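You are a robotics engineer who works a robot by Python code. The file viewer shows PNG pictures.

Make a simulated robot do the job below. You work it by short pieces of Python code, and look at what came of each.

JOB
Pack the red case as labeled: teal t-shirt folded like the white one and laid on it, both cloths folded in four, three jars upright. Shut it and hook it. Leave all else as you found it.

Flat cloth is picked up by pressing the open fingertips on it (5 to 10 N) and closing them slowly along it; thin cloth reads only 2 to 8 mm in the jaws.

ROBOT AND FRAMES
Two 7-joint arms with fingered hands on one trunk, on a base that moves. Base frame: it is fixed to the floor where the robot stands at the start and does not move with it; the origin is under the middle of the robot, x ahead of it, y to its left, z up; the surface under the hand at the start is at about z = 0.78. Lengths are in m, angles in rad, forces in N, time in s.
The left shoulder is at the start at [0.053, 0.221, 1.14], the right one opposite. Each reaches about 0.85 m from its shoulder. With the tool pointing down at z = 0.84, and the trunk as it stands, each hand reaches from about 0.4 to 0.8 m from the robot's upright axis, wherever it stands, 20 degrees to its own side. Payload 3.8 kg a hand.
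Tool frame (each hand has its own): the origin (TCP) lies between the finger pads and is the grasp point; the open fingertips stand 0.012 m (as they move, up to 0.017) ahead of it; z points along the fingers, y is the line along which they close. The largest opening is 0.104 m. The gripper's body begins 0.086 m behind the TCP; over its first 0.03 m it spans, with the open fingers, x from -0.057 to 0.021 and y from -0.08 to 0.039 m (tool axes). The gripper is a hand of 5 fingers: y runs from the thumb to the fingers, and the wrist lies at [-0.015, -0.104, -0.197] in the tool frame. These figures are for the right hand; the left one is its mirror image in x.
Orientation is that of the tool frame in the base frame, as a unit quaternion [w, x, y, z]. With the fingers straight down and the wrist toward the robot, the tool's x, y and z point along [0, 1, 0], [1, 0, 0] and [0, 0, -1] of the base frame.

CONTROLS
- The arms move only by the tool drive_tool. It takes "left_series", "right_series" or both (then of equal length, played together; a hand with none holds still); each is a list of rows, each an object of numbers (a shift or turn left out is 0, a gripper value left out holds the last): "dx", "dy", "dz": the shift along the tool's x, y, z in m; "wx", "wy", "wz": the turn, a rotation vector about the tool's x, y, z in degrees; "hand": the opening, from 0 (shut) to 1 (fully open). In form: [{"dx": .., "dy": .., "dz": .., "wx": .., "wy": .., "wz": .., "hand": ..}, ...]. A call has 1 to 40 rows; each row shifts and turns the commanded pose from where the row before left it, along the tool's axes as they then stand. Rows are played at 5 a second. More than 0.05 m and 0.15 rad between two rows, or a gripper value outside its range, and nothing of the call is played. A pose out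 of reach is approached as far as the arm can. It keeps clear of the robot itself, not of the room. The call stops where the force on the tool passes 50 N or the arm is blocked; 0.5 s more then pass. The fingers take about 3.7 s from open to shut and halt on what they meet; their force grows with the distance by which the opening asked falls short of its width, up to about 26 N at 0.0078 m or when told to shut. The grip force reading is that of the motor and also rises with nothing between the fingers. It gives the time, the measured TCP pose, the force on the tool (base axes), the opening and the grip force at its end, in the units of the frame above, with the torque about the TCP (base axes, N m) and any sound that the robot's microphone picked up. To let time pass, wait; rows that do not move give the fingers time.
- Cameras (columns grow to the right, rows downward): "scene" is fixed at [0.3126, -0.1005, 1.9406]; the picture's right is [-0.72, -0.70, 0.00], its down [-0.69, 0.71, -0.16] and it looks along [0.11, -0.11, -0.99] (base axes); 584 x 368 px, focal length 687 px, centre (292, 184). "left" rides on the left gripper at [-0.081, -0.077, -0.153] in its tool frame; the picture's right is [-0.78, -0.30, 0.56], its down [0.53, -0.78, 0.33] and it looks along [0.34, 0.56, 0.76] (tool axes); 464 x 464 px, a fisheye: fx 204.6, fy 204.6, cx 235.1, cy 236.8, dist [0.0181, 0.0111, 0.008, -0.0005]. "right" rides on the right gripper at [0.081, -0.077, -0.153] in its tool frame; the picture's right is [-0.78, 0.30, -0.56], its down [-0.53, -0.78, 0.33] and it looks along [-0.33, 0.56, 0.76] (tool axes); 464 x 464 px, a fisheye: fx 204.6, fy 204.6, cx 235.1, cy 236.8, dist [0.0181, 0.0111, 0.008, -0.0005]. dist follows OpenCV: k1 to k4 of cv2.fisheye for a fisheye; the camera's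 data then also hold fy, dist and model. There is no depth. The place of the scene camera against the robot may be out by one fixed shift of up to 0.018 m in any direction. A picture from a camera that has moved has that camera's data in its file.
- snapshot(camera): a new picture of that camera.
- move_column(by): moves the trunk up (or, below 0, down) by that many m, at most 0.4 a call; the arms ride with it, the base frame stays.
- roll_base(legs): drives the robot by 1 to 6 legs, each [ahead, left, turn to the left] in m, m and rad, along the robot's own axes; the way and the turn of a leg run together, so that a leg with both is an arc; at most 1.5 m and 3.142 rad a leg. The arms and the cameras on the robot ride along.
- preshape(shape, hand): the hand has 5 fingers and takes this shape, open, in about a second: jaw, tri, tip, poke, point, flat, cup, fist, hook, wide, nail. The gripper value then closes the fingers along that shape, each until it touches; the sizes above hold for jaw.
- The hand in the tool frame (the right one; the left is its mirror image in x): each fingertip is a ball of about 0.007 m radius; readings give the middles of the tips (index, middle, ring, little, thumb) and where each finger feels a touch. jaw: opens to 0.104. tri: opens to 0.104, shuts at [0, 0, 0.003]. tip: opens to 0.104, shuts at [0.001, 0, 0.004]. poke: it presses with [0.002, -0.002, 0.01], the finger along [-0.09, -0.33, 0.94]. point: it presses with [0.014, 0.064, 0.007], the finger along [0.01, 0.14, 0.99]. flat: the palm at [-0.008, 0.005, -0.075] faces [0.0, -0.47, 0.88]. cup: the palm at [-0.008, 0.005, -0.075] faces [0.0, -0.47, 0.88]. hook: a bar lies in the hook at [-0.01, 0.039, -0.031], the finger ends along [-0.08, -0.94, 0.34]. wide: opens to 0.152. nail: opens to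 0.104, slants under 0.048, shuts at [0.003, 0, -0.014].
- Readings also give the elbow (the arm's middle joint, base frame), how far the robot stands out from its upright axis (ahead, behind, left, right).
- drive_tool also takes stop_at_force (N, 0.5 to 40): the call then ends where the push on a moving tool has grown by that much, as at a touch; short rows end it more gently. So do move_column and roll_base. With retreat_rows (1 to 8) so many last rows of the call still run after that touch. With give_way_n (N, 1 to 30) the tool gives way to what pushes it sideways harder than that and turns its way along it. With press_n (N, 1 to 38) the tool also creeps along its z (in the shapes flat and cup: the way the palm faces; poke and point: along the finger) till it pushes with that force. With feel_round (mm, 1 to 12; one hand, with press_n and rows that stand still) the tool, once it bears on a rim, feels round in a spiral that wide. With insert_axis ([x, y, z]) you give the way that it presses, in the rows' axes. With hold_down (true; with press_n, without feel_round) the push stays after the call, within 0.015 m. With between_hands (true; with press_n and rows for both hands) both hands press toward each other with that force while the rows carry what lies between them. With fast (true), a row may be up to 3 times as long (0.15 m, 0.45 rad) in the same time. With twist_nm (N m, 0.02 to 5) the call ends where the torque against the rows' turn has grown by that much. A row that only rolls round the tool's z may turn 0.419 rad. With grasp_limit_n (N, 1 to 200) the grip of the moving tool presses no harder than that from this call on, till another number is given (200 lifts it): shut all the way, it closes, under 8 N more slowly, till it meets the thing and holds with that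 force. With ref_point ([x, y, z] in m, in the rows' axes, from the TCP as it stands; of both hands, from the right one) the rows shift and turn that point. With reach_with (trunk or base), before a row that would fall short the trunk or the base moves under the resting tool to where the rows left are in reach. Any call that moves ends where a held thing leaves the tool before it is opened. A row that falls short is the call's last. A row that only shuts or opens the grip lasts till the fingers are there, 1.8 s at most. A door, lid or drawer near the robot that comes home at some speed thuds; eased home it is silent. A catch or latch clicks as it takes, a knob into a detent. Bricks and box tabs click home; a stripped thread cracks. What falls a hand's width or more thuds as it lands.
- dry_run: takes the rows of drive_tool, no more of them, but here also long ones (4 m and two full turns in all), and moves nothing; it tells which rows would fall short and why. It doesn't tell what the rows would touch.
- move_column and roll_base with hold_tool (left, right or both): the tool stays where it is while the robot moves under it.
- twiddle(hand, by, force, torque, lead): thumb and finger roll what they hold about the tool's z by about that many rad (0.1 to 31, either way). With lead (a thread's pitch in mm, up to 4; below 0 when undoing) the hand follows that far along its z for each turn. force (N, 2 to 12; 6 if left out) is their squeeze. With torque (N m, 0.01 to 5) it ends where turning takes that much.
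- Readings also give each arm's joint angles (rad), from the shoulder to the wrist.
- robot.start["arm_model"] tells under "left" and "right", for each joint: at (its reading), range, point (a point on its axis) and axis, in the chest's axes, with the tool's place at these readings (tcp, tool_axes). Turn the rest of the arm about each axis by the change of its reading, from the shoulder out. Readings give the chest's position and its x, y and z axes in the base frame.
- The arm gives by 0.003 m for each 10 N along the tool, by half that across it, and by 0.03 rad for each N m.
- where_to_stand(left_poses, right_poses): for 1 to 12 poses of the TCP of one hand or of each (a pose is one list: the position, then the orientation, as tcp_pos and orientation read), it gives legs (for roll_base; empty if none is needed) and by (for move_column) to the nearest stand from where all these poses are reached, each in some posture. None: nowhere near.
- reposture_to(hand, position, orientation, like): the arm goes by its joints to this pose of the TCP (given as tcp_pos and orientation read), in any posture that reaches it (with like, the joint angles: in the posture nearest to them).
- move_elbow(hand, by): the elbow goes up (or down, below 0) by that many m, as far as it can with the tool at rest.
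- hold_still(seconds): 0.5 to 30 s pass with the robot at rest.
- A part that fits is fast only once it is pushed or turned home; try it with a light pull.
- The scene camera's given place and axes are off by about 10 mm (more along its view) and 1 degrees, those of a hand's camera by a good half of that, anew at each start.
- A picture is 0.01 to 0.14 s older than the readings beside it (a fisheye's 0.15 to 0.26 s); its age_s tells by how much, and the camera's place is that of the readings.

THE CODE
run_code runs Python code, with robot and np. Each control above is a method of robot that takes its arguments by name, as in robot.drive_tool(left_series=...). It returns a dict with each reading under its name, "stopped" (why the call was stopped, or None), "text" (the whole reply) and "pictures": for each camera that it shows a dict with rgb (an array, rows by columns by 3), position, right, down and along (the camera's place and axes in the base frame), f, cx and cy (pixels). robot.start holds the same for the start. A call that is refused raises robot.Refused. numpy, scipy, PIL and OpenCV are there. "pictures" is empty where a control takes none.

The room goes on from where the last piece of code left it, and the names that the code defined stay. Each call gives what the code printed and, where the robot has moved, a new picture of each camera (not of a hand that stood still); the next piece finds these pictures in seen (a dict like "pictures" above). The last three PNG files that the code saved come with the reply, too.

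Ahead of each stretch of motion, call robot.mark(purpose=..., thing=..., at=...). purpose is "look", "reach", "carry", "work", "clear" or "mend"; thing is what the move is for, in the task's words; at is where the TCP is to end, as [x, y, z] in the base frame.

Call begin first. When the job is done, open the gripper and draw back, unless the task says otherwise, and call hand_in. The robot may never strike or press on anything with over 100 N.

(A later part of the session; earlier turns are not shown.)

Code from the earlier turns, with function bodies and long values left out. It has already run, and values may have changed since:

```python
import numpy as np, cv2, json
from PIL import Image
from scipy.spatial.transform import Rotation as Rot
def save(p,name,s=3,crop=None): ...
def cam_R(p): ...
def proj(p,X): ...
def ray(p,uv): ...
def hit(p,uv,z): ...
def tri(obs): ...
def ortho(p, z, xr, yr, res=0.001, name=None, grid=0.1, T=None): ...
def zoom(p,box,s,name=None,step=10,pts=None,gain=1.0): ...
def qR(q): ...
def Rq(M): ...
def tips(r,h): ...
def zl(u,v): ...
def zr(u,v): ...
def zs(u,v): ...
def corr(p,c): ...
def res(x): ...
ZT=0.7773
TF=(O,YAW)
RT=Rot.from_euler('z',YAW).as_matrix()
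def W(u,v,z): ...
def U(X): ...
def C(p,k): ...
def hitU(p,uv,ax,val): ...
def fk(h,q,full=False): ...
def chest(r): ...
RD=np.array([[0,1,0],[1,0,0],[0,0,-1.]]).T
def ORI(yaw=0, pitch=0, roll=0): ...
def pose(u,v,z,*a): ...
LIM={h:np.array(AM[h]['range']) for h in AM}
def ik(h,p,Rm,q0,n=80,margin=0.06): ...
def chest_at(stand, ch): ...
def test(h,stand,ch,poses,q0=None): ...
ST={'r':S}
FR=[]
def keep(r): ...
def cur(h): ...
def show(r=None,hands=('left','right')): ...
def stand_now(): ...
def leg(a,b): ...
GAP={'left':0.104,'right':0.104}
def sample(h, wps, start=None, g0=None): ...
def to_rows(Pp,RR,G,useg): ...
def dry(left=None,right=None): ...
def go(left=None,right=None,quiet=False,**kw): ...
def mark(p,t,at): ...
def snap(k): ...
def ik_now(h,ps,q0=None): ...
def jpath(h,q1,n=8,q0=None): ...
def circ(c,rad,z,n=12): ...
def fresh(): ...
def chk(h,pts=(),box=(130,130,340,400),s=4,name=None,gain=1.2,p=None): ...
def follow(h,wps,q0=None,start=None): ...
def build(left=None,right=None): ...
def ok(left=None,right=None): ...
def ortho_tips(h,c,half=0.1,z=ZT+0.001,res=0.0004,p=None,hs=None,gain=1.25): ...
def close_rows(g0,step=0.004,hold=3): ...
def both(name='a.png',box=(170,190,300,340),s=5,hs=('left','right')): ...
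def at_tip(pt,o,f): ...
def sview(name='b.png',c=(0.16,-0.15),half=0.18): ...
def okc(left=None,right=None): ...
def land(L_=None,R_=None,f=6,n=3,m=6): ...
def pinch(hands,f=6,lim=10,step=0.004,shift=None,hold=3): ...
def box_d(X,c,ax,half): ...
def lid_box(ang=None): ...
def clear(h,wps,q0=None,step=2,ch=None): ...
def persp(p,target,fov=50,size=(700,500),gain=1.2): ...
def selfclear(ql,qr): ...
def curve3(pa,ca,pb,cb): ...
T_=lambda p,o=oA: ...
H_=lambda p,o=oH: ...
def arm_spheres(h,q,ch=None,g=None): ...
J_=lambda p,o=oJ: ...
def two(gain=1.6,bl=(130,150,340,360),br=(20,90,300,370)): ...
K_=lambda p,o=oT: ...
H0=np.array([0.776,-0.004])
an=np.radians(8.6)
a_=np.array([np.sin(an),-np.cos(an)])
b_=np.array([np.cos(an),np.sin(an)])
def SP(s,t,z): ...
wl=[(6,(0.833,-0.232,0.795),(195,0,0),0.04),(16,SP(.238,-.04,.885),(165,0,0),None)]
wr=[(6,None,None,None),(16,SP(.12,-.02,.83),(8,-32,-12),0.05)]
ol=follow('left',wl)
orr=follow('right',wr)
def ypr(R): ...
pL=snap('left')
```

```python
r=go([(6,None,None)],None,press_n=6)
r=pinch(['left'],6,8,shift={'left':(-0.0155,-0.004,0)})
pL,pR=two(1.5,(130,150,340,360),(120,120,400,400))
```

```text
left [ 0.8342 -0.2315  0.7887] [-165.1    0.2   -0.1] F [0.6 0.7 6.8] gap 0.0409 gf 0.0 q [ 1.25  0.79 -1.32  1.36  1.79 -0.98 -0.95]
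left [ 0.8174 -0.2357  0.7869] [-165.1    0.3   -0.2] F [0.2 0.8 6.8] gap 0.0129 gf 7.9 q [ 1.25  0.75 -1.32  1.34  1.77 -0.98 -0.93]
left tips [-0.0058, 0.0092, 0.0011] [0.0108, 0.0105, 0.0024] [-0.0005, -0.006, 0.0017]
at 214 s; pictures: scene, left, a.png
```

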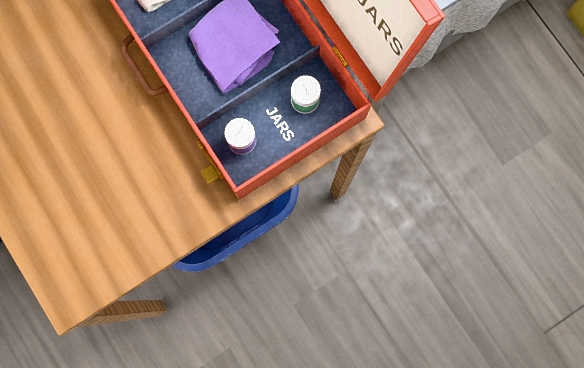

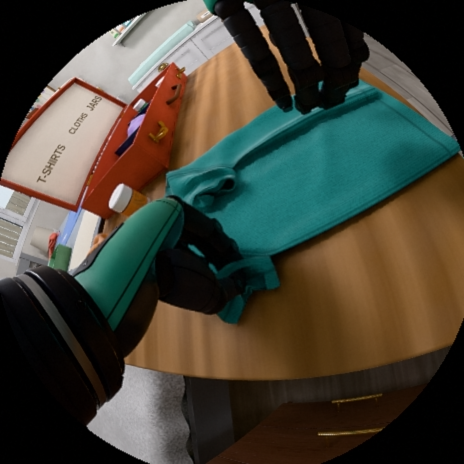

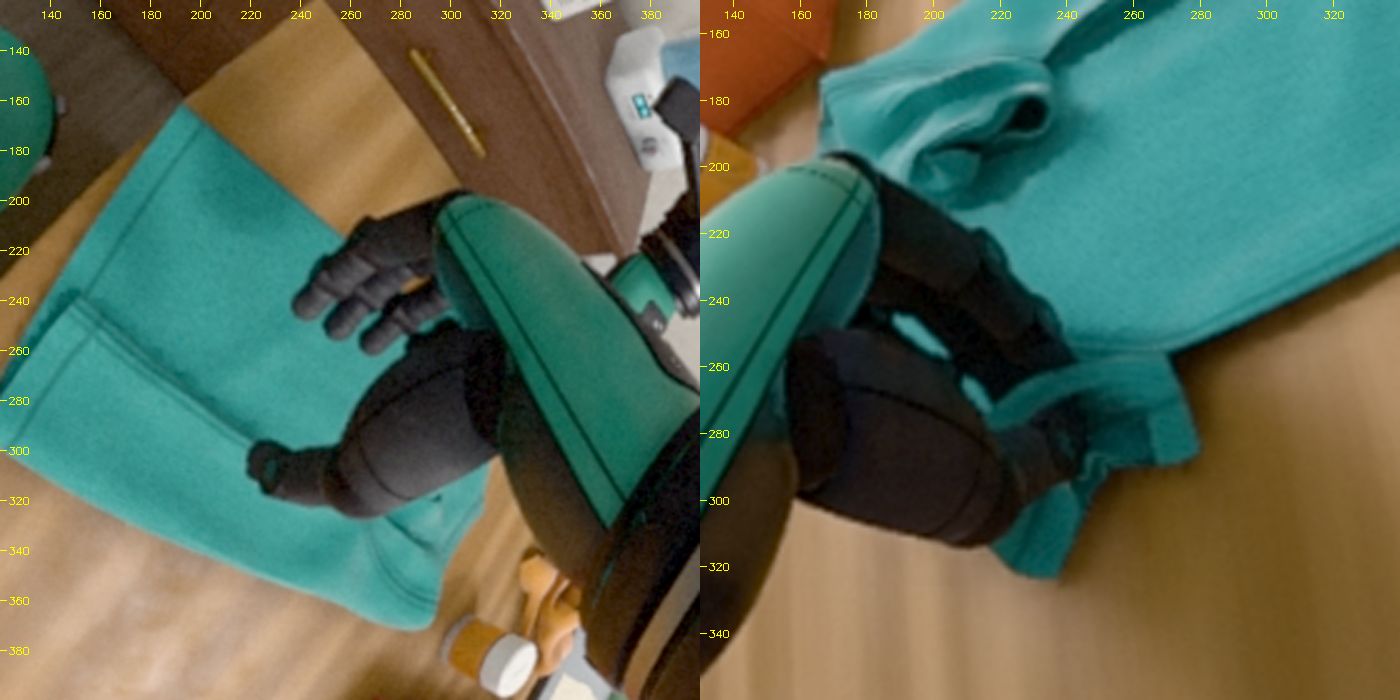

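```python
fresh()
wl=[(4,SP(.232,-.008,.815),None,None),(12,SP(.228,-.056,.866),(168,0,0),None)]
wr=[(3,None,None,None),(12,SP(.115,-.018,.842),(8,-32,-12),0.05)]
ol=follow('left',wl); orr=follow('right',wr)
cl=[selfclear(ol[i][0],orr[i][0]) for i in range(len(ol))]; print(cl)
if min(c[0] for c in cl)>0.025 and ok(wl,wr):
    mark('work','teal t-shirt: lift the far side edge',SP(.228,-.056,.866))
    r=go(wl,wr)
    pL,pR=two(1.5,(100,60,420,380),(120,120,400,400))
```

```text
[(np.float64(0.083), 'finger', 'finger'), (np.float64(0.082), 'palm', 'finger'), (np.float64(0.079), 'palm', 'finger'), (np.float64(0.077), 'palm', 'finger'), (np.float64(0.074), 'palm', 'finger'), (np.float64(0.07), 'palm', 'finger'), (np.float64(0.064), 'finger', 'finger'), (np.float64(0.056), 'cam', 'palm'), (np.float64(0.045), 'cam', 'palm'), (np.float64(0.035), 'cam', 'palm'), (np.float64(0.029), 'cam', 'palm'), (np.float64(0.025), 'cam', 'wrist'), (np.float64(0.024), 'cam', 'wrist')]
at 214 s; pictures: none, as the robot has not moved
```

```python
wl=[(4,SP(.232,-.008,.815),(188,0,0),None),(12,SP(.229,-.056,.866),(158,0,0),None)]
wr=[(3,None,None,None),(12,SP(.115,-.018,.842),(8,-32,-12),0.05)]
ol=follow('left',wl); orr=follow('right',wr)
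cl=[selfclear(ol[i][0],orr[i][0]) for i in range(len(ol))]; print(min(cl),ol[-1])
if min(c[0] for c in cl)>0.03 and ok(wl,wr):
    mark('work','teal t-shirt: lift the far side edge',SP(.229,-.056,.866))
    r=go(wl,wr)
    pL,pR=two(1.5,(100,60,420,380),(120,120,400,400))
```

```text
(np.float64(0.045), 'cam', 'wrist') (array([ 1.4492,  0.4147, -1.2914,  0.979 ,  1.9133, -1.4776, -1.4497]), np.float64(1.0224029708330261e-06))
left [ 0.7555 -0.2387  0.8613] [158.2  -0.3  -0.2] F [-0.2  0.9 -0.9] gap 0.0073 gf 8.0 q [ 1.43  0.41 -1.26  0.98  1.88 -1.48 -1.44]
right [ 0.7758 -0.1202  0.8414] [  7.8 -32.2 -12. ] F [0.3 0.3 0.3] gap 0.0501 gf 0.0 q [ 1.75  0.02 -1.82  1.46  1.48 -1.19 -0.36]
at 217 s; pictures: scene, right, left, a.png
```

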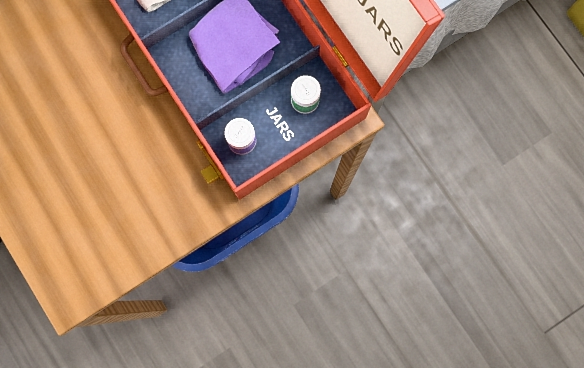

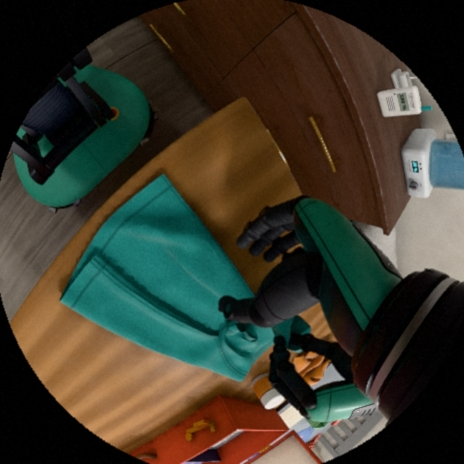

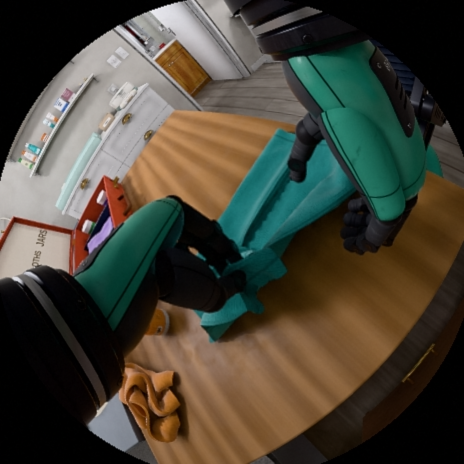

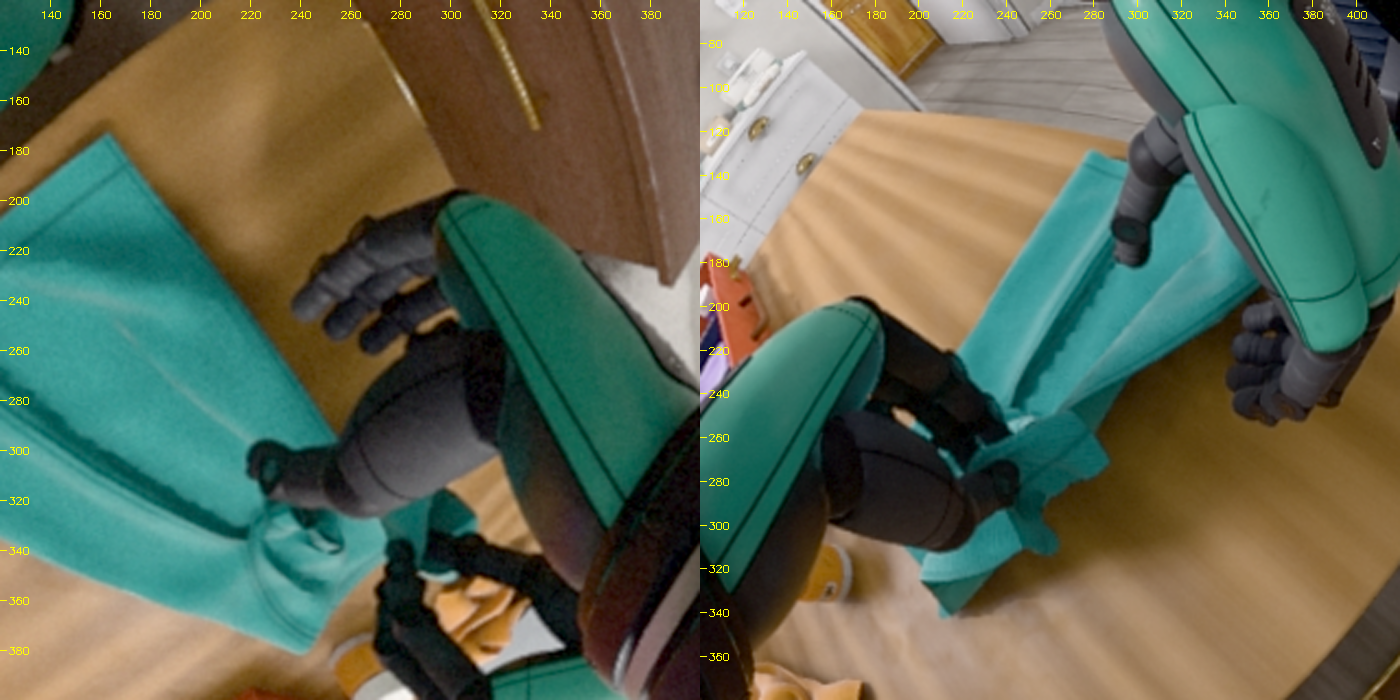

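```python
fresh()
Image.fromarray(np.hstack([zoom(pR,(50,150,270,400),3.2,None,20,None,1.4),zoom(pL,(190,110,410,360),3.2,None,20,None,1.4)])).save('a.png')
def edge3(p1,pts1,p2,a2,b2):
    n=np.cross(ray(p2,a2),ray(p2,b2)); out=[]
    for uv in pts1:
        d=ray(p1,uv); t=(p2['position']-p1['position'])@n/(d@n); out.append(U(p1['position']+t*d))
    return np.array(out)
print(edge3(pR,[(163,173),(190,208),(215,241),(235,269),(253,295)],pL,(356,190),(268,243)).round(3))
print(hitU(pR,(163,173),2,ZT+.003),hitU(pR,(163,173),2,ZT+.015))
Image.fromarray(ortho(pR,ZT+.003,(0.55,0.9),(-0.42,0.04),0.0006,None,0.05,TF)).save('b.png')
```

```text
[[ 0.787 -0.016  0.765]
 [ 0.783 -0.059  0.791]
 [ 0.779 -0.096  0.812]
 [ 0.774 -0.125  0.827]
 [ 0.769 -0.155  0.841]]
[ 0.7855 -0.0155  0.7803] [ 0.7843 -0.0152  0.7923]
at 217 s; pictures: a.png, b.png
```

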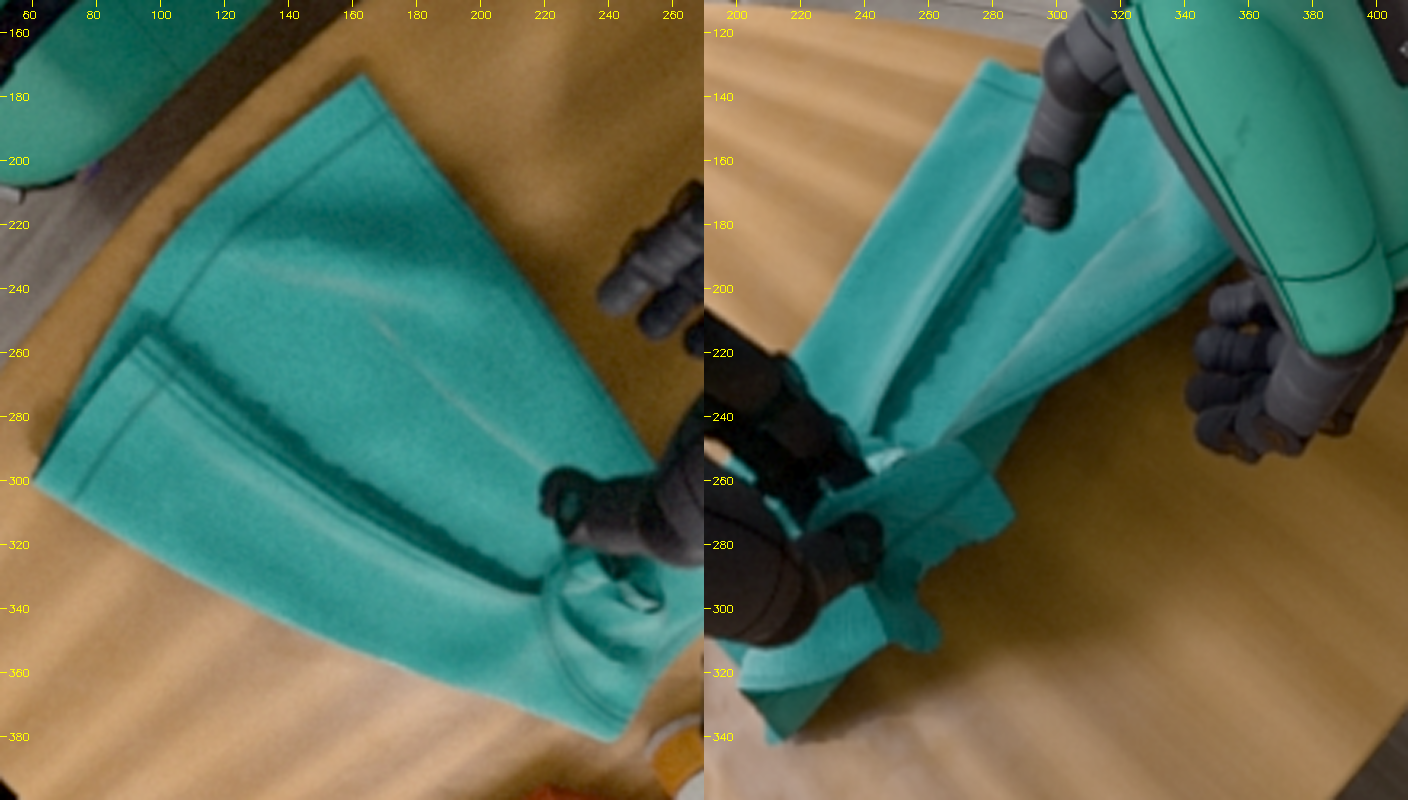

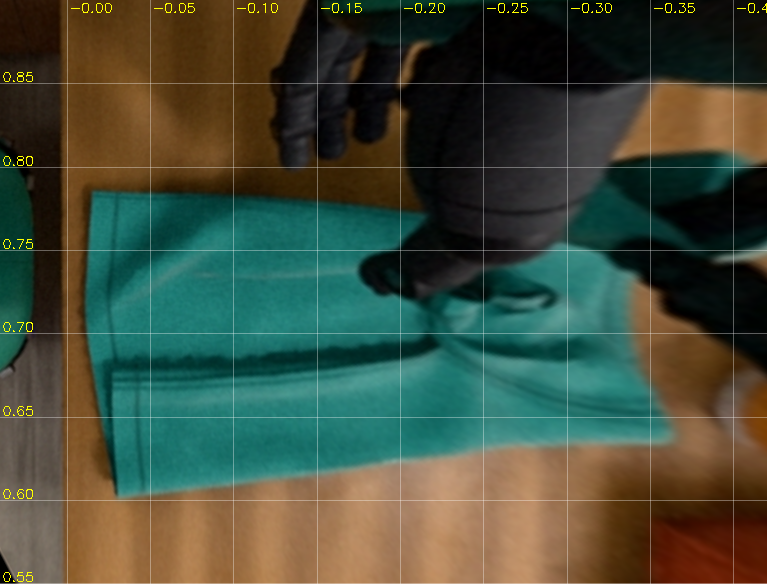

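```python
ims=[]
for i0,h in ((198,'left'),(208,'right'),(213,'right'),(213,'left')):
    k,p,r=[f for f in FR[i0:i0+5] if f[0]==h][0]
    ims.append(ortho(C(p,h),ZT+.008,(0.5,0.85),(-0.38,0.02),0.0006,None,0.05,TF))
Image.fromarray(np.vstack([np.hstack(ims[:2]),np.hstack(ims[2:])])).save('a.png')
o=(8,-32,-12); fi=(0.006,0.032,0.004)
for t in tips(ST['r'],'right'): print(U(t).round(3))
print(ST['r']['right_fingertips'])
```

```text
[ 0.798 -0.112  0.82 ]
[ 0.803 -0.128  0.823]
[ 0.81  -0.144  0.827]
[ 0.821 -0.153  0.84 ]
[ 0.747 -0.125  0.857]
[[0.006, 0.0311, 0.0049], [-0.0106, 0.0317, 0.0041], [-0.0285, 0.0333, 0.0015], [-0.0423, 0.035, -0.0116], [0.0, -0.0331, 0.0029]]
at 217 s; pictures: a.png
```

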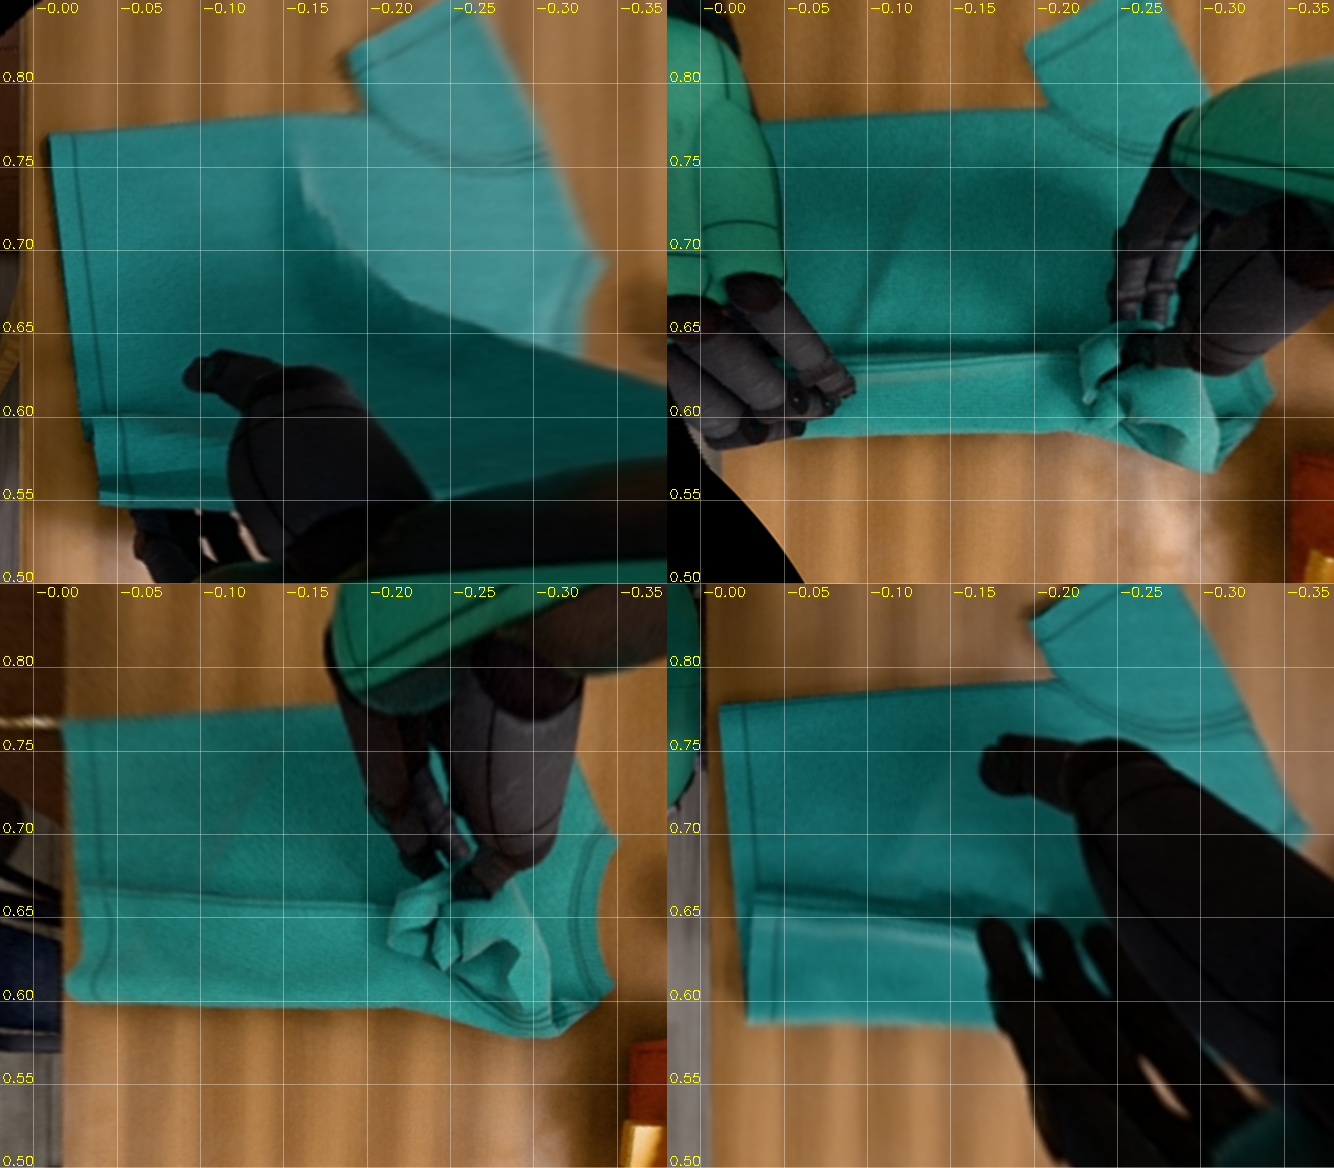

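```python
o=(4,-32,-12); fi=(0.006,0.0315,0.0045)
P=lambda *x: tuple(at_tip(x,o,fi))
wr=[(4,P(0.792,-0.118,0.792),o,None),(7,P(0.766,-0.116,0.7865),o,None),(12,P(0.766,-0.065,0.7865),o,None),(15,P(0.766,-0.044,0.791),o,None)]
orr=follow('right',wr); ql=np.array(ST['r']['left_joint angles'])
print(min(selfclear(ql,q) for q,e in orr),[np.round(w[1],3) for w in wr])
if ok(None,wr):
    mark('reach','teal t-shirt hem corner',wr[-1][1])
    r=go(None,wr,stop_at_force=8)
    for t in tips(r,'right'): print(U(t).round(3))
    pL,pR=two(1.5,(200,90,440,330),(130,160,330,360))
```

```text
(np.float64(0.043), 'cam', 'wrist') [array([ 0.769, -0.125,  0.813]), array([ 0.743, -0.123,  0.808]), array([ 0.743, -0.072,  0.808]), array([ 0.743, -0.051,  0.812])]
right [ 0.7425 -0.0511  0.8126] [  4.3 -31.9 -12. ] F [0.7 0.4 0.3] gap 0.0501 gf 0.0 q [ 1.75  0.14 -1.9   1.78  1.35 -1.15 -0.06]
[ 0.765 -0.045  0.791]
[ 0.769 -0.06   0.794]
[ 0.775 -0.077  0.799]
[ 0.786 -0.087  0.811]
[ 0.713 -0.054  0.828]
at 223 s; pictures: scene, right, a.png
```

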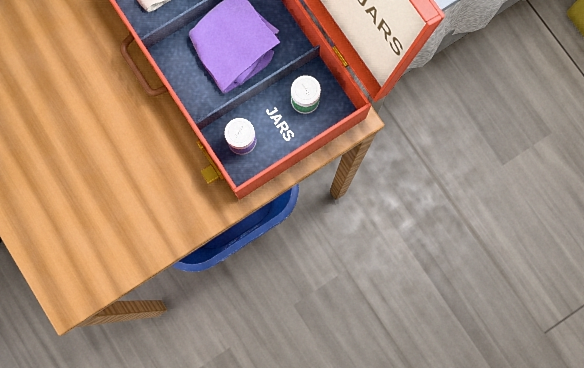

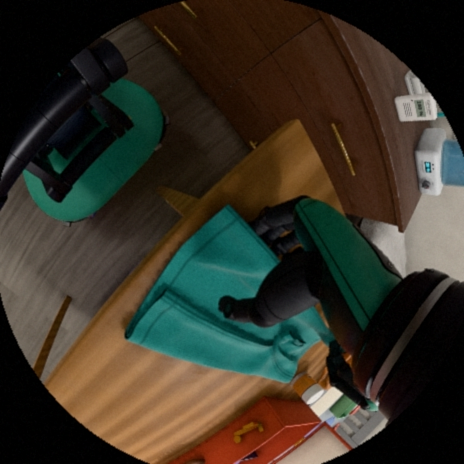

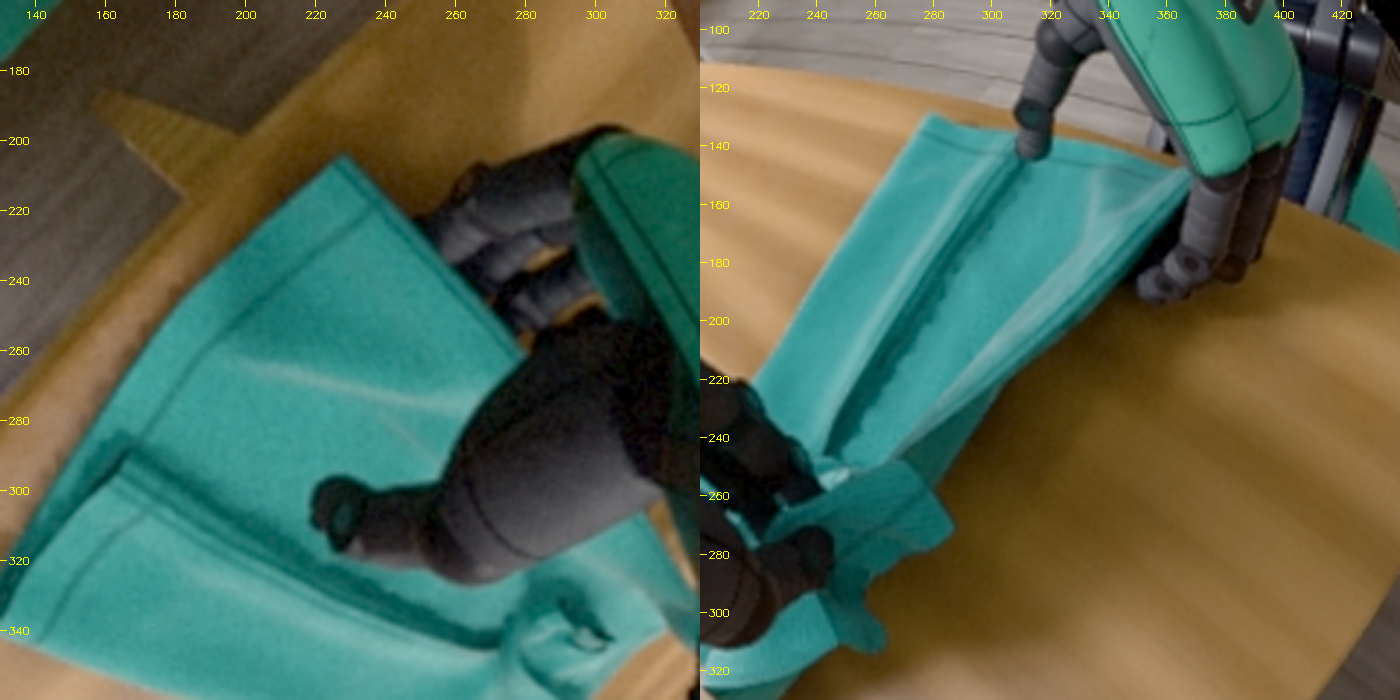

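```python
fresh()
p0=U(cur('right')[0]); p1=at_tip((0.764,-0.043,0.800),o,(0.006,0.008,0.004))
d=cur('right')[1].T@RT@(p1-p0); n=11
rows=[dict(dx=float(d[0]/n),dy=float(d[1]/n),dz=float(d[2]/n),hand=float(0.05*(1-(i+1)/n)/0.104)) for i in range(n)]+[{'hand':0.0}]*2
mark('reach','teal t-shirt hem corner',p1)
r=keep(robot.drive_tool(right_series=rows,grasp_limit_n=6)); GAP['right']=0.0; show(r,['right','left'])
print(r['right_fingertips'])
pL,pR=two(1.5,(200,90,440,330),(130,160,330,360))
```

```text
right [ 0.7609 -0.0488  0.8087] [  4.5 -32.  -11.9] F [0.4 0.6 0.3] gap 0.0 gf 6.0 q [ 1.73  0.08 -1.89  1.73  1.35 -1.16 -0.06]
left [ 0.7557 -0.239   0.8616] [158.2  -0.3  -0.2] F [-0.   1.  -0.7] gap 0.0073 gf 7.9 q [ 1.43  0.41 -1.26  0.98  1.88 -1.48 -1.44]
[[0.0063, 0.0052, 0.005], [-0.0116, 0.0026, 0.0053], [-0.0278, 0.0002, -0.0002], [-0.0429, 0.0014, -0.0118], [-0.001, -0.0099, 0.0035]]
at 226 s; pictures: scene, right, a.png
```

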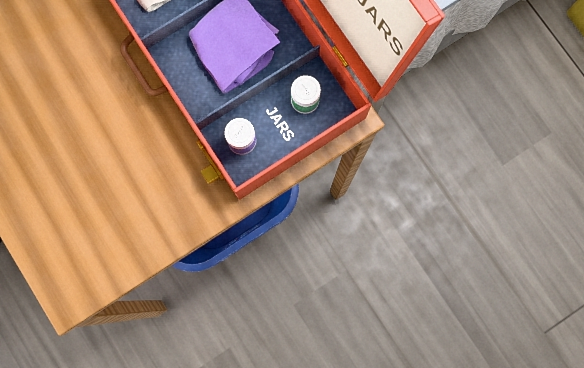

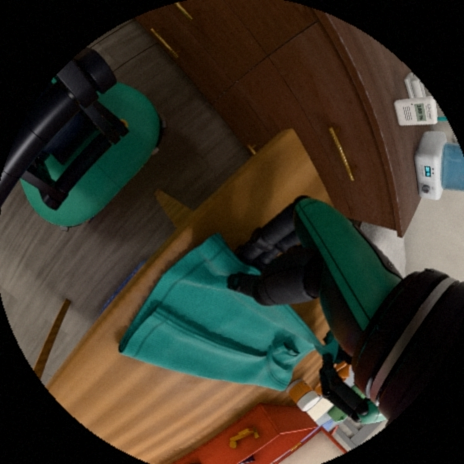

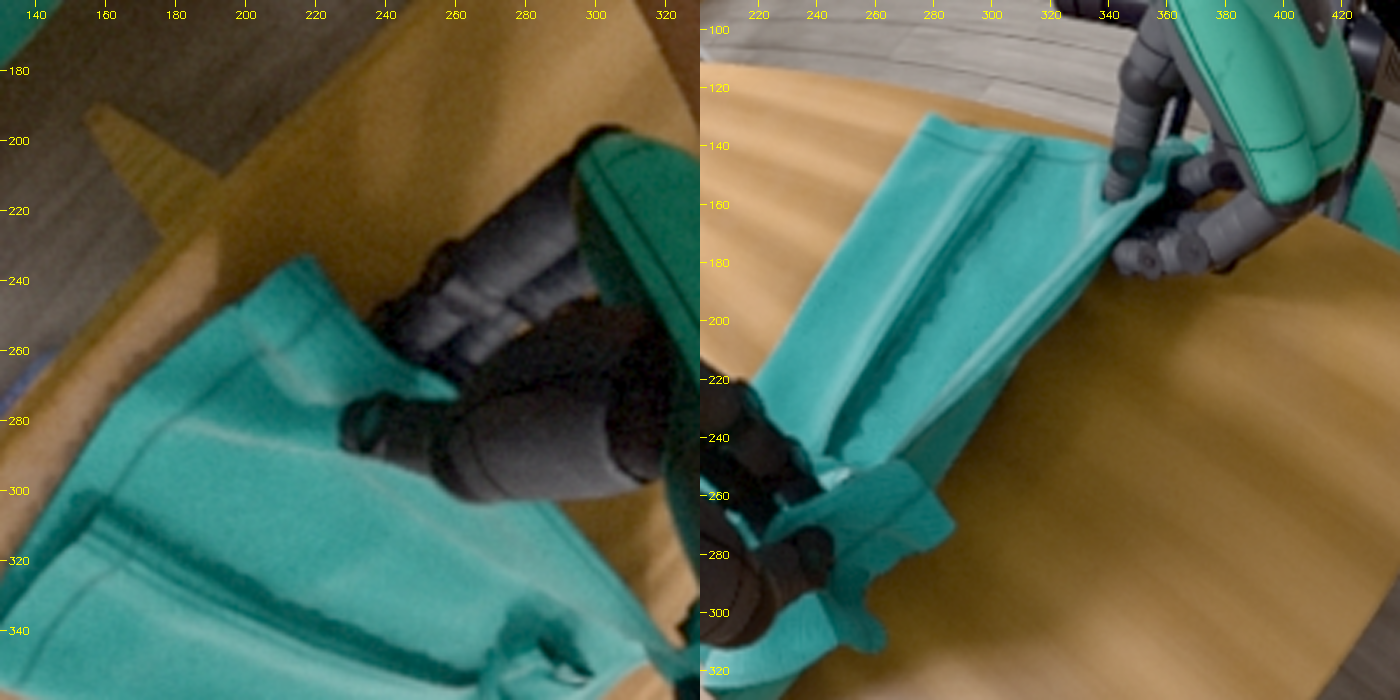

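```python
fresh()
wr=[(7,(0.750,-0.047,0.821),(6,0,-8),None),(16,(0.722,-0.049,0.805),(6,35,-4),None)]
wl=[(7,(0.742,-0.243,0.850),(168,-6,0),None),(16,(0.722,-0.251,0.820),(180,-22,0),None)]
ol=follow('left',wl); orr=follow('right',wr)
cl=[selfclear(ol[i][0],orr[i][0]) for i in range(len(ol))]; print(min(cl),ol[-1],orr[-1])
print(ok(wl,wr))
```

```text
(np.float64(0.099), 'elbow', 'wrist') (array([ 1.4919,  0.2657, -1.4795,  1.0108,  1.5658, -1.3046, -0.8551]), np.float64(7.211582420212512e-08)) (array([ 0.9491,  0.8079, -1.3561,  1.8334,  2.2824, -0.5831, -1.5271]), np.float64(6.181833735991592e-07))
True
at 226 s; pictures: scene
```

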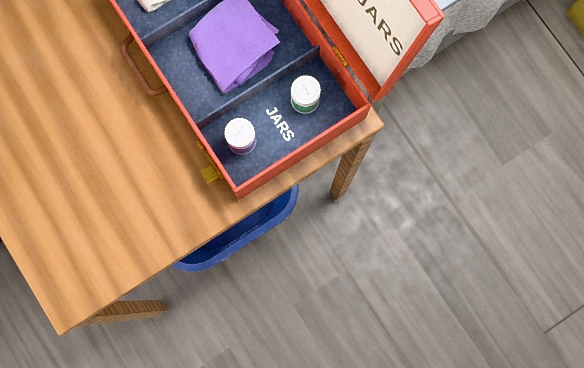

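```python
mark('work','teal t-shirt: fold the second side in',wr[-1][1])
r=go(wl,wr)
pL,pR=two(1.5,(120,100,400,380),(100,120,400,420))
Image.fromarray(np.hstack([ortho(p,ZT+.008,(0.55,0.9),(-0.42,0.04),0.0007,None,0.05,TF) for p in(pR,pL)])).save('b.png')
```

```text
left [ 0.7219 -0.2508  0.8202] [180.  -22.    0.4] F [-0.3  0.8  0.2] gap 0.0073 gf 8.2 q [ 1.5   0.27 -1.49  1.03  1.57 -1.3  -0.85]
right [ 0.7217 -0.0491  0.8049] [ 5.6 34.9 -3.8] F [0.5 0.  0.7] gap 0.0 gf 6.4 q [ 0.94  0.81 -1.34  1.84  2.26 -0.58 -1.5 ]
at 230 s; pictures: scene, right, left, a.png, b.png
```

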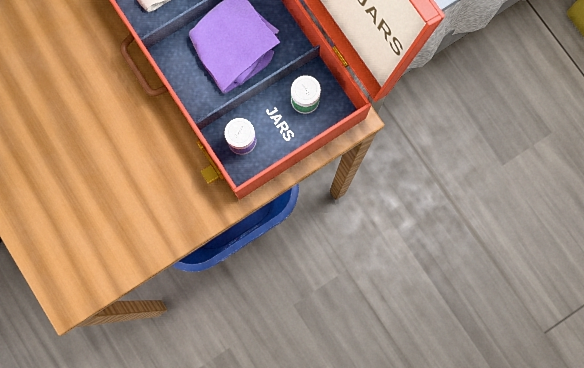

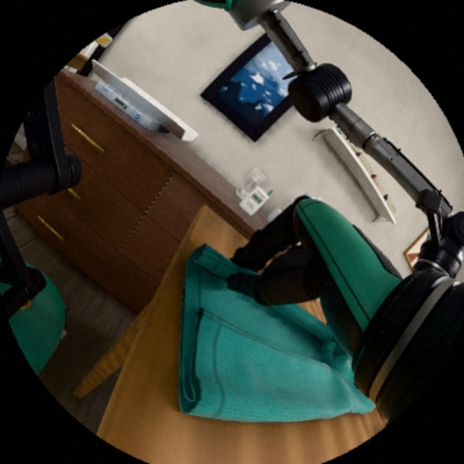

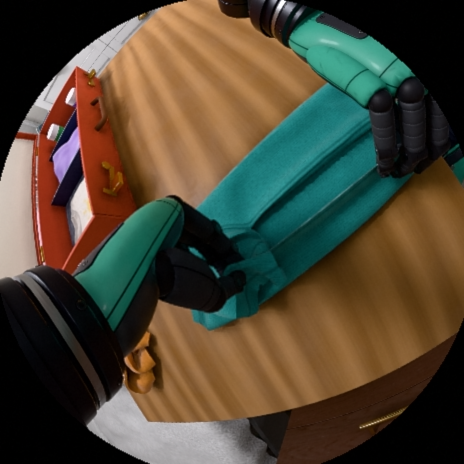

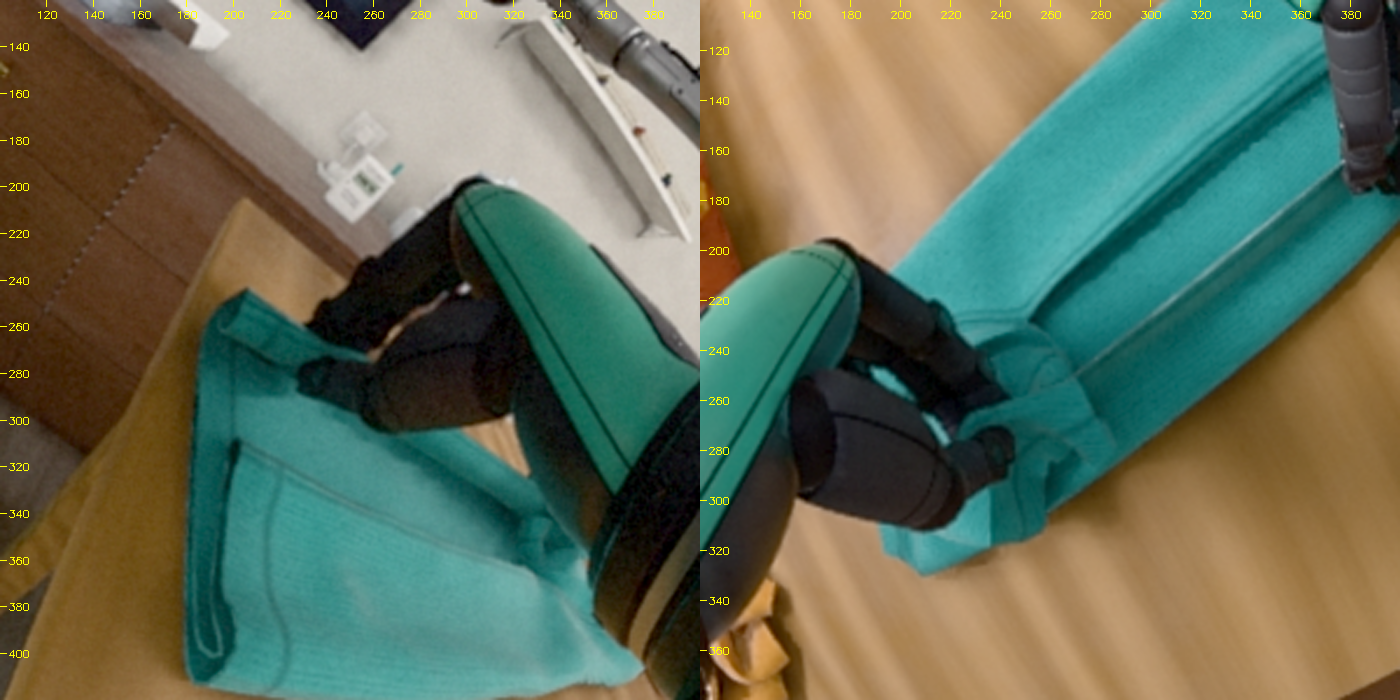

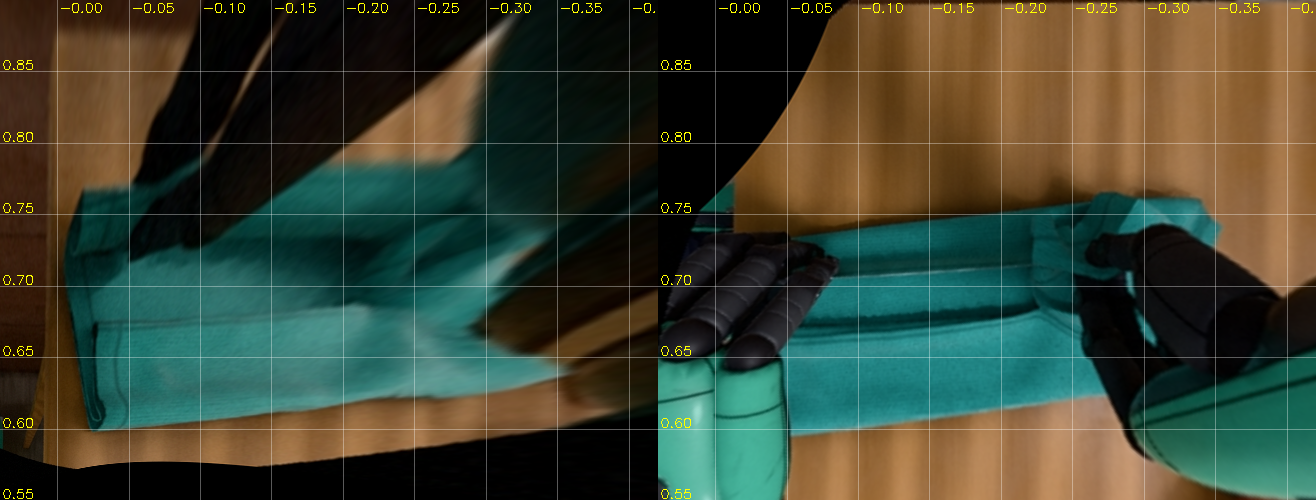

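```python
fresh()
wr=[(3,(0.711,-0.050,0.805),(6,38,-4),0.0),(8,(0.711,-0.049,0.809),None,0.024),(13,(0.703,0.008,0.813),(0,34,-2),0.026),(18,(0.685,0.015,0.86),(-15,15,0),0.035),(26,(0.64,-0.03,0.88),(-45,0,0),0.04)]
wl=[(4,(0.712,-0.252,0.817),(166,-22,0),0.0),(13,None,None,0.0),(20,(0.722,-0.255,0.826),None,0.034),(26,(0.745,-0.245,0.885),(185,-10,0),0.04)]
ol=follow('left',wl); orr=follow('right',wr)
cl=[selfclear(ol[i][0],orr[i][0]) for i in range(len(ol))]; print(min(cl),ol[-1],orr[-1])
print(ok(wl,wr))
for h,yw in(('right',-82),('left',-82)):
    for ps in [(0.69,-0.045,0.79,yw,0,0),(0.71,-0.19,0.93,yw,-15,0),(0.725,-0.30,0.82,yw,-30,0)]:
        q,e=ik_now(h,ps); print(h,ps,q.round(2),round(e,3))
print(LIM)
```

```text
(np.float64(0.102), 'cam', 'finger') (array([ 1.511 ,  0.5014, -1.3605,  1.2537,  1.6916, -1.2735, -0.791 ]), np.float64(3.0121316050336803e-07)) (array([ 1.4212,  0.9682, -1.5227,  2.4403,  0.8695, -1.0827,  0.7871]), np.float64(3.451341858498668e-08))
True
right (0.69, -0.045, 0.79, -82, 0, 0) [ 0.86  0.52 -1.35  2.2   0.19 -1.61  1.28] 0.0
right (0.71, -0.19, 0.93, -82, -15, 0) [ 1.38  0.26 -1.14  1.58  0.89 -1.69  0.97] 0.0
right (0.725, -0.3, 0.82, -82, -30, 0) [ 1.51 -0.32 -1.19  0.19  1.05 -1.31  0.36] 0.02
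left (0.69, -0.045, 0.79, -82, 0, 0) [ 0.89  0.51 -1.39  2.2   0.17 -1.8   1.55] 0.0
left (0.71, -0.19, 0.93, -82, -15, 0) [ 1.34  0.42 -1.1   1.71  0.87 -1.78  1.19] 0.0
left (0.725, -0.3, 0.82, -82, -30, 0) [ 1.41  0.03 -1.12  0.61  0.96 -1.46  0.66] 0.0
{'left': array([[-1.1519,  2.9671],
       [-0.4014,  2.5656],
       [-2.5656,  2.5656],
       [ 0.0349,  2.5133],
       [-2.8623,  2.8623],
       [-2.0071,  2.0071],
       [-3.002 ,  3.002 ]]), 'right': array([[-1.1519,  2.9671],
       [-0.4014,  2.5656],
       [-2.5656,  2.5656],
       [ 0.0349,  2.5133],
       [-2.8623,  2.8623],
       [-2.0071,  2.0071],
       [-3.002 ,  3.002 ]])}
at 230 s; pictures: scene
```

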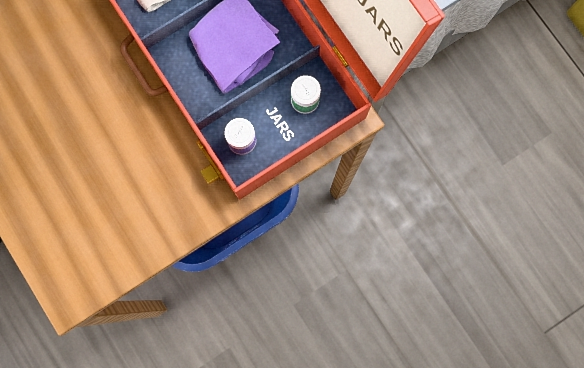

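```python
wr=[(3,(0.711,-0.050,0.805),(6,38,-4),0.0),(8,(0.711,-0.049,0.809),None,0.024),(13,(0.703,0.008,0.813),(0,34,-2),0.026),(18,(0.69,0.005,0.855),(-12,14,0),0.035),(27,(0.685,-0.055,0.86),(-70,0,0),0.04)]
ol=follow('left',wl); orr=follow('right',wr)
cl=[selfclear(ol[min(i,len(ol)-1)][0],orr[i][0]) for i in range(len(orr))]; print(min(cl),np.array([q for q,e in orr])[::3].round(2))
if ok(wl,wr):
    mark('clear','teal t-shirt: let go of the second flap',wr[-1][1])
    r=go(wl,wr)
    pL,pR=two(1.5,(120,100,400,380),(100,120,400,420))
    Image.fromarray(np.hstack([ortho(p,ZT+.008,(0.55,0.9),(-0.42,0.04),0.0007,None,0.05,TF) for p in(pR,pL)])).save('b.png')
```

```text
(np.float64(0.102), 'cam', 'finger') [[ 0.94  0.81 -1.34  1.84  2.26 -0.58 -1.51]
 [ 0.86  0.82 -1.27  1.82  2.35 -0.64 -1.62]
 [ 0.87  0.83 -1.27  1.82  2.34 -0.64 -1.61]
 [ 0.87  0.85 -1.28  1.86  2.33 -0.62 -1.6 ]
 [ 0.88  0.97 -1.38  2.07  2.22 -0.44 -1.47]
 [ 1.2   1.03 -1.66  2.21  1.86 -0.28 -0.92]
 [ 1.45  0.99 -1.73  2.35  1.13 -0.52  0.08]
 [ 1.33  0.93 -1.59  2.42  0.69 -0.85  0.72]
 [ 1.3   0.74 -1.52  2.37  0.58 -1.28  1.14]
 [ 1.31  0.64 -1.5   2.3   0.59 -1.47  1.28]]
stretched 1.08 rows 29
stretched 1.08 rows 29
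left [ 0.745  -0.2446  0.8849] [-175.   -10.    -0.2] F [-0.1  0.4 -0.4] gap 0.0386 gf 0.1 q [ 1.52  0.5  -1.38  1.25  1.71 -1.26 -0.79]
right [ 0.6854 -0.0546  0.8601] [-70.    0.6  -0. ] F [0.7 0.1 0.2] gap 0.0386 gf 0.1 q [ 1.34  0.64 -1.54  2.3   0.58 -1.45  1.32]
at 237 s; pictures: scene, right, left, a.png, b.png
```

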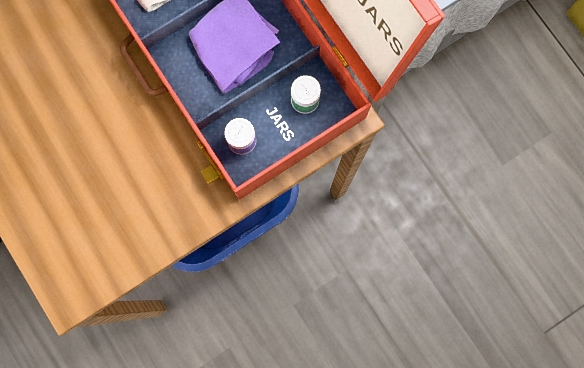

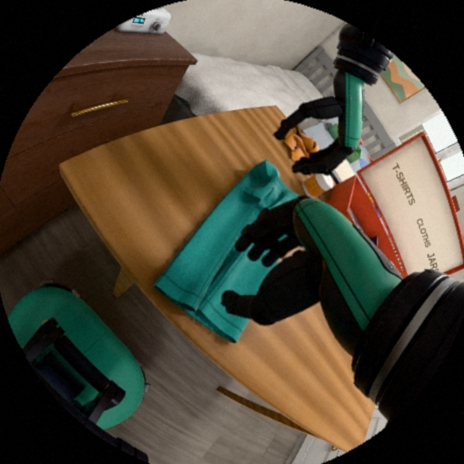

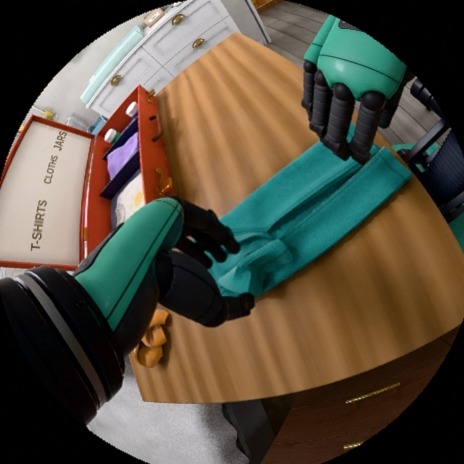

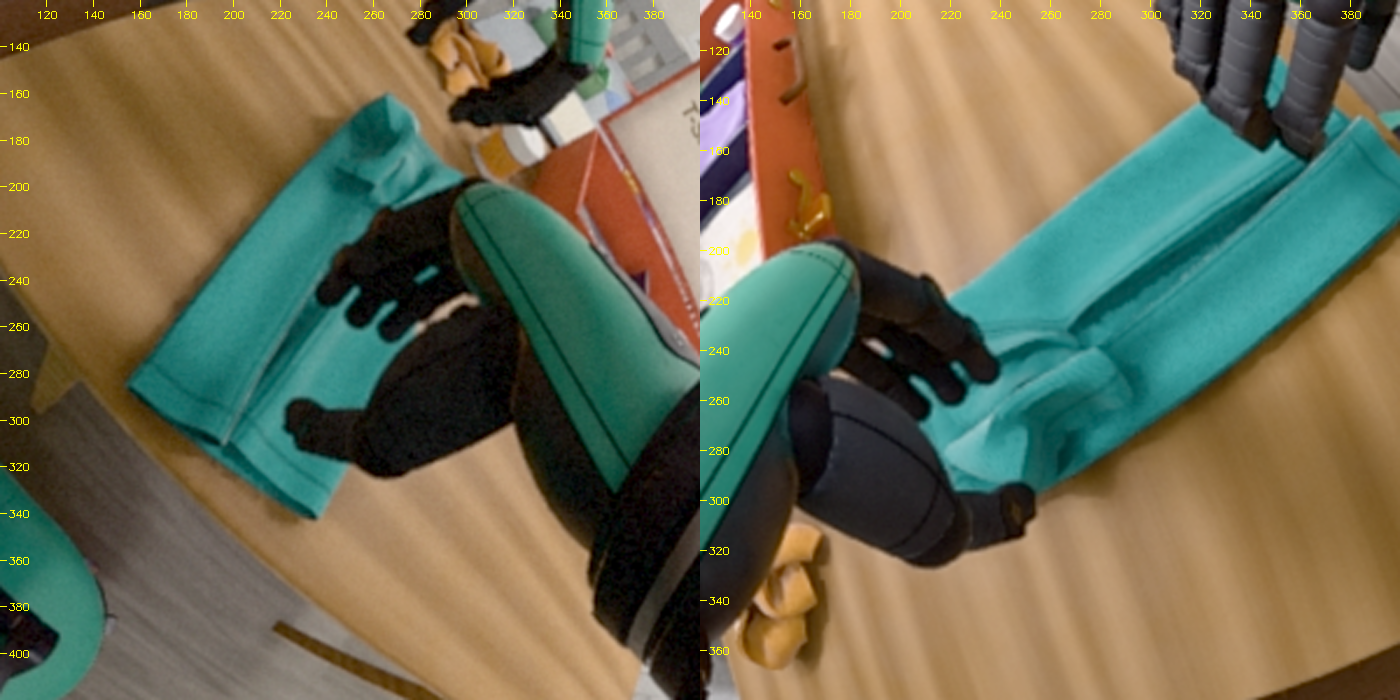

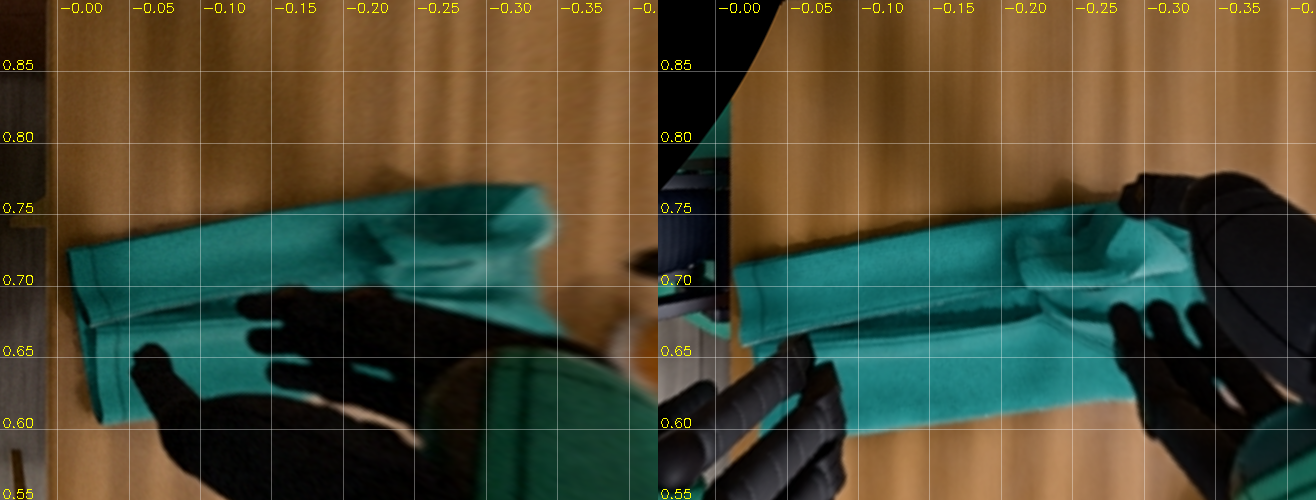

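```python
fresh()
wr=[(7,(0.683,-0.063,0.803),(-83,0,0),0.046)]
wl=[(7,(0.865,-0.215,0.87),(185,0,0),None)]
if ok(wl,wr):
    mark('reach','teal t-shirt hem',(0.683,-0.063,0.792))
    r=go(wl,wr)
    pR=snap('right'); pL=snap('left')
    Image.fromarray(np.hstack([ortho_tips('right',(0.68,-0.07),0.1,z=ZT+0.01,p=pR),ortho_tips('left',(0.68,-0.07),0.1,z=ZT+0.01,p=pL,hs=['right'])])).save('a.png')
    Image.fromarray(ortho(pL,ZT+.008,(0.55,0.9),(-0.42,0.04),0.0006,None,0.05,TF)).save('b.png')
```

```text
left [ 0.8646 -0.2158  0.8708] [-174.7   -0.2    0.3] F [ 0.4  0.6 -0.2] gap 0.0386 gf 0.0 q [ 1.37  0.89 -1.27  1.44  1.9  -1.21 -1.06]
right [ 0.6821 -0.0632  0.803 ] [-82.7   0.   -0.1] F [0.8 0.7 0.5] gap 0.0442 gf 0.0 q [ 1.24  0.56 -1.62  2.18  0.42 -1.52  1.52]
at 239 s; pictures: scene, right, left, a.png, b.png
```

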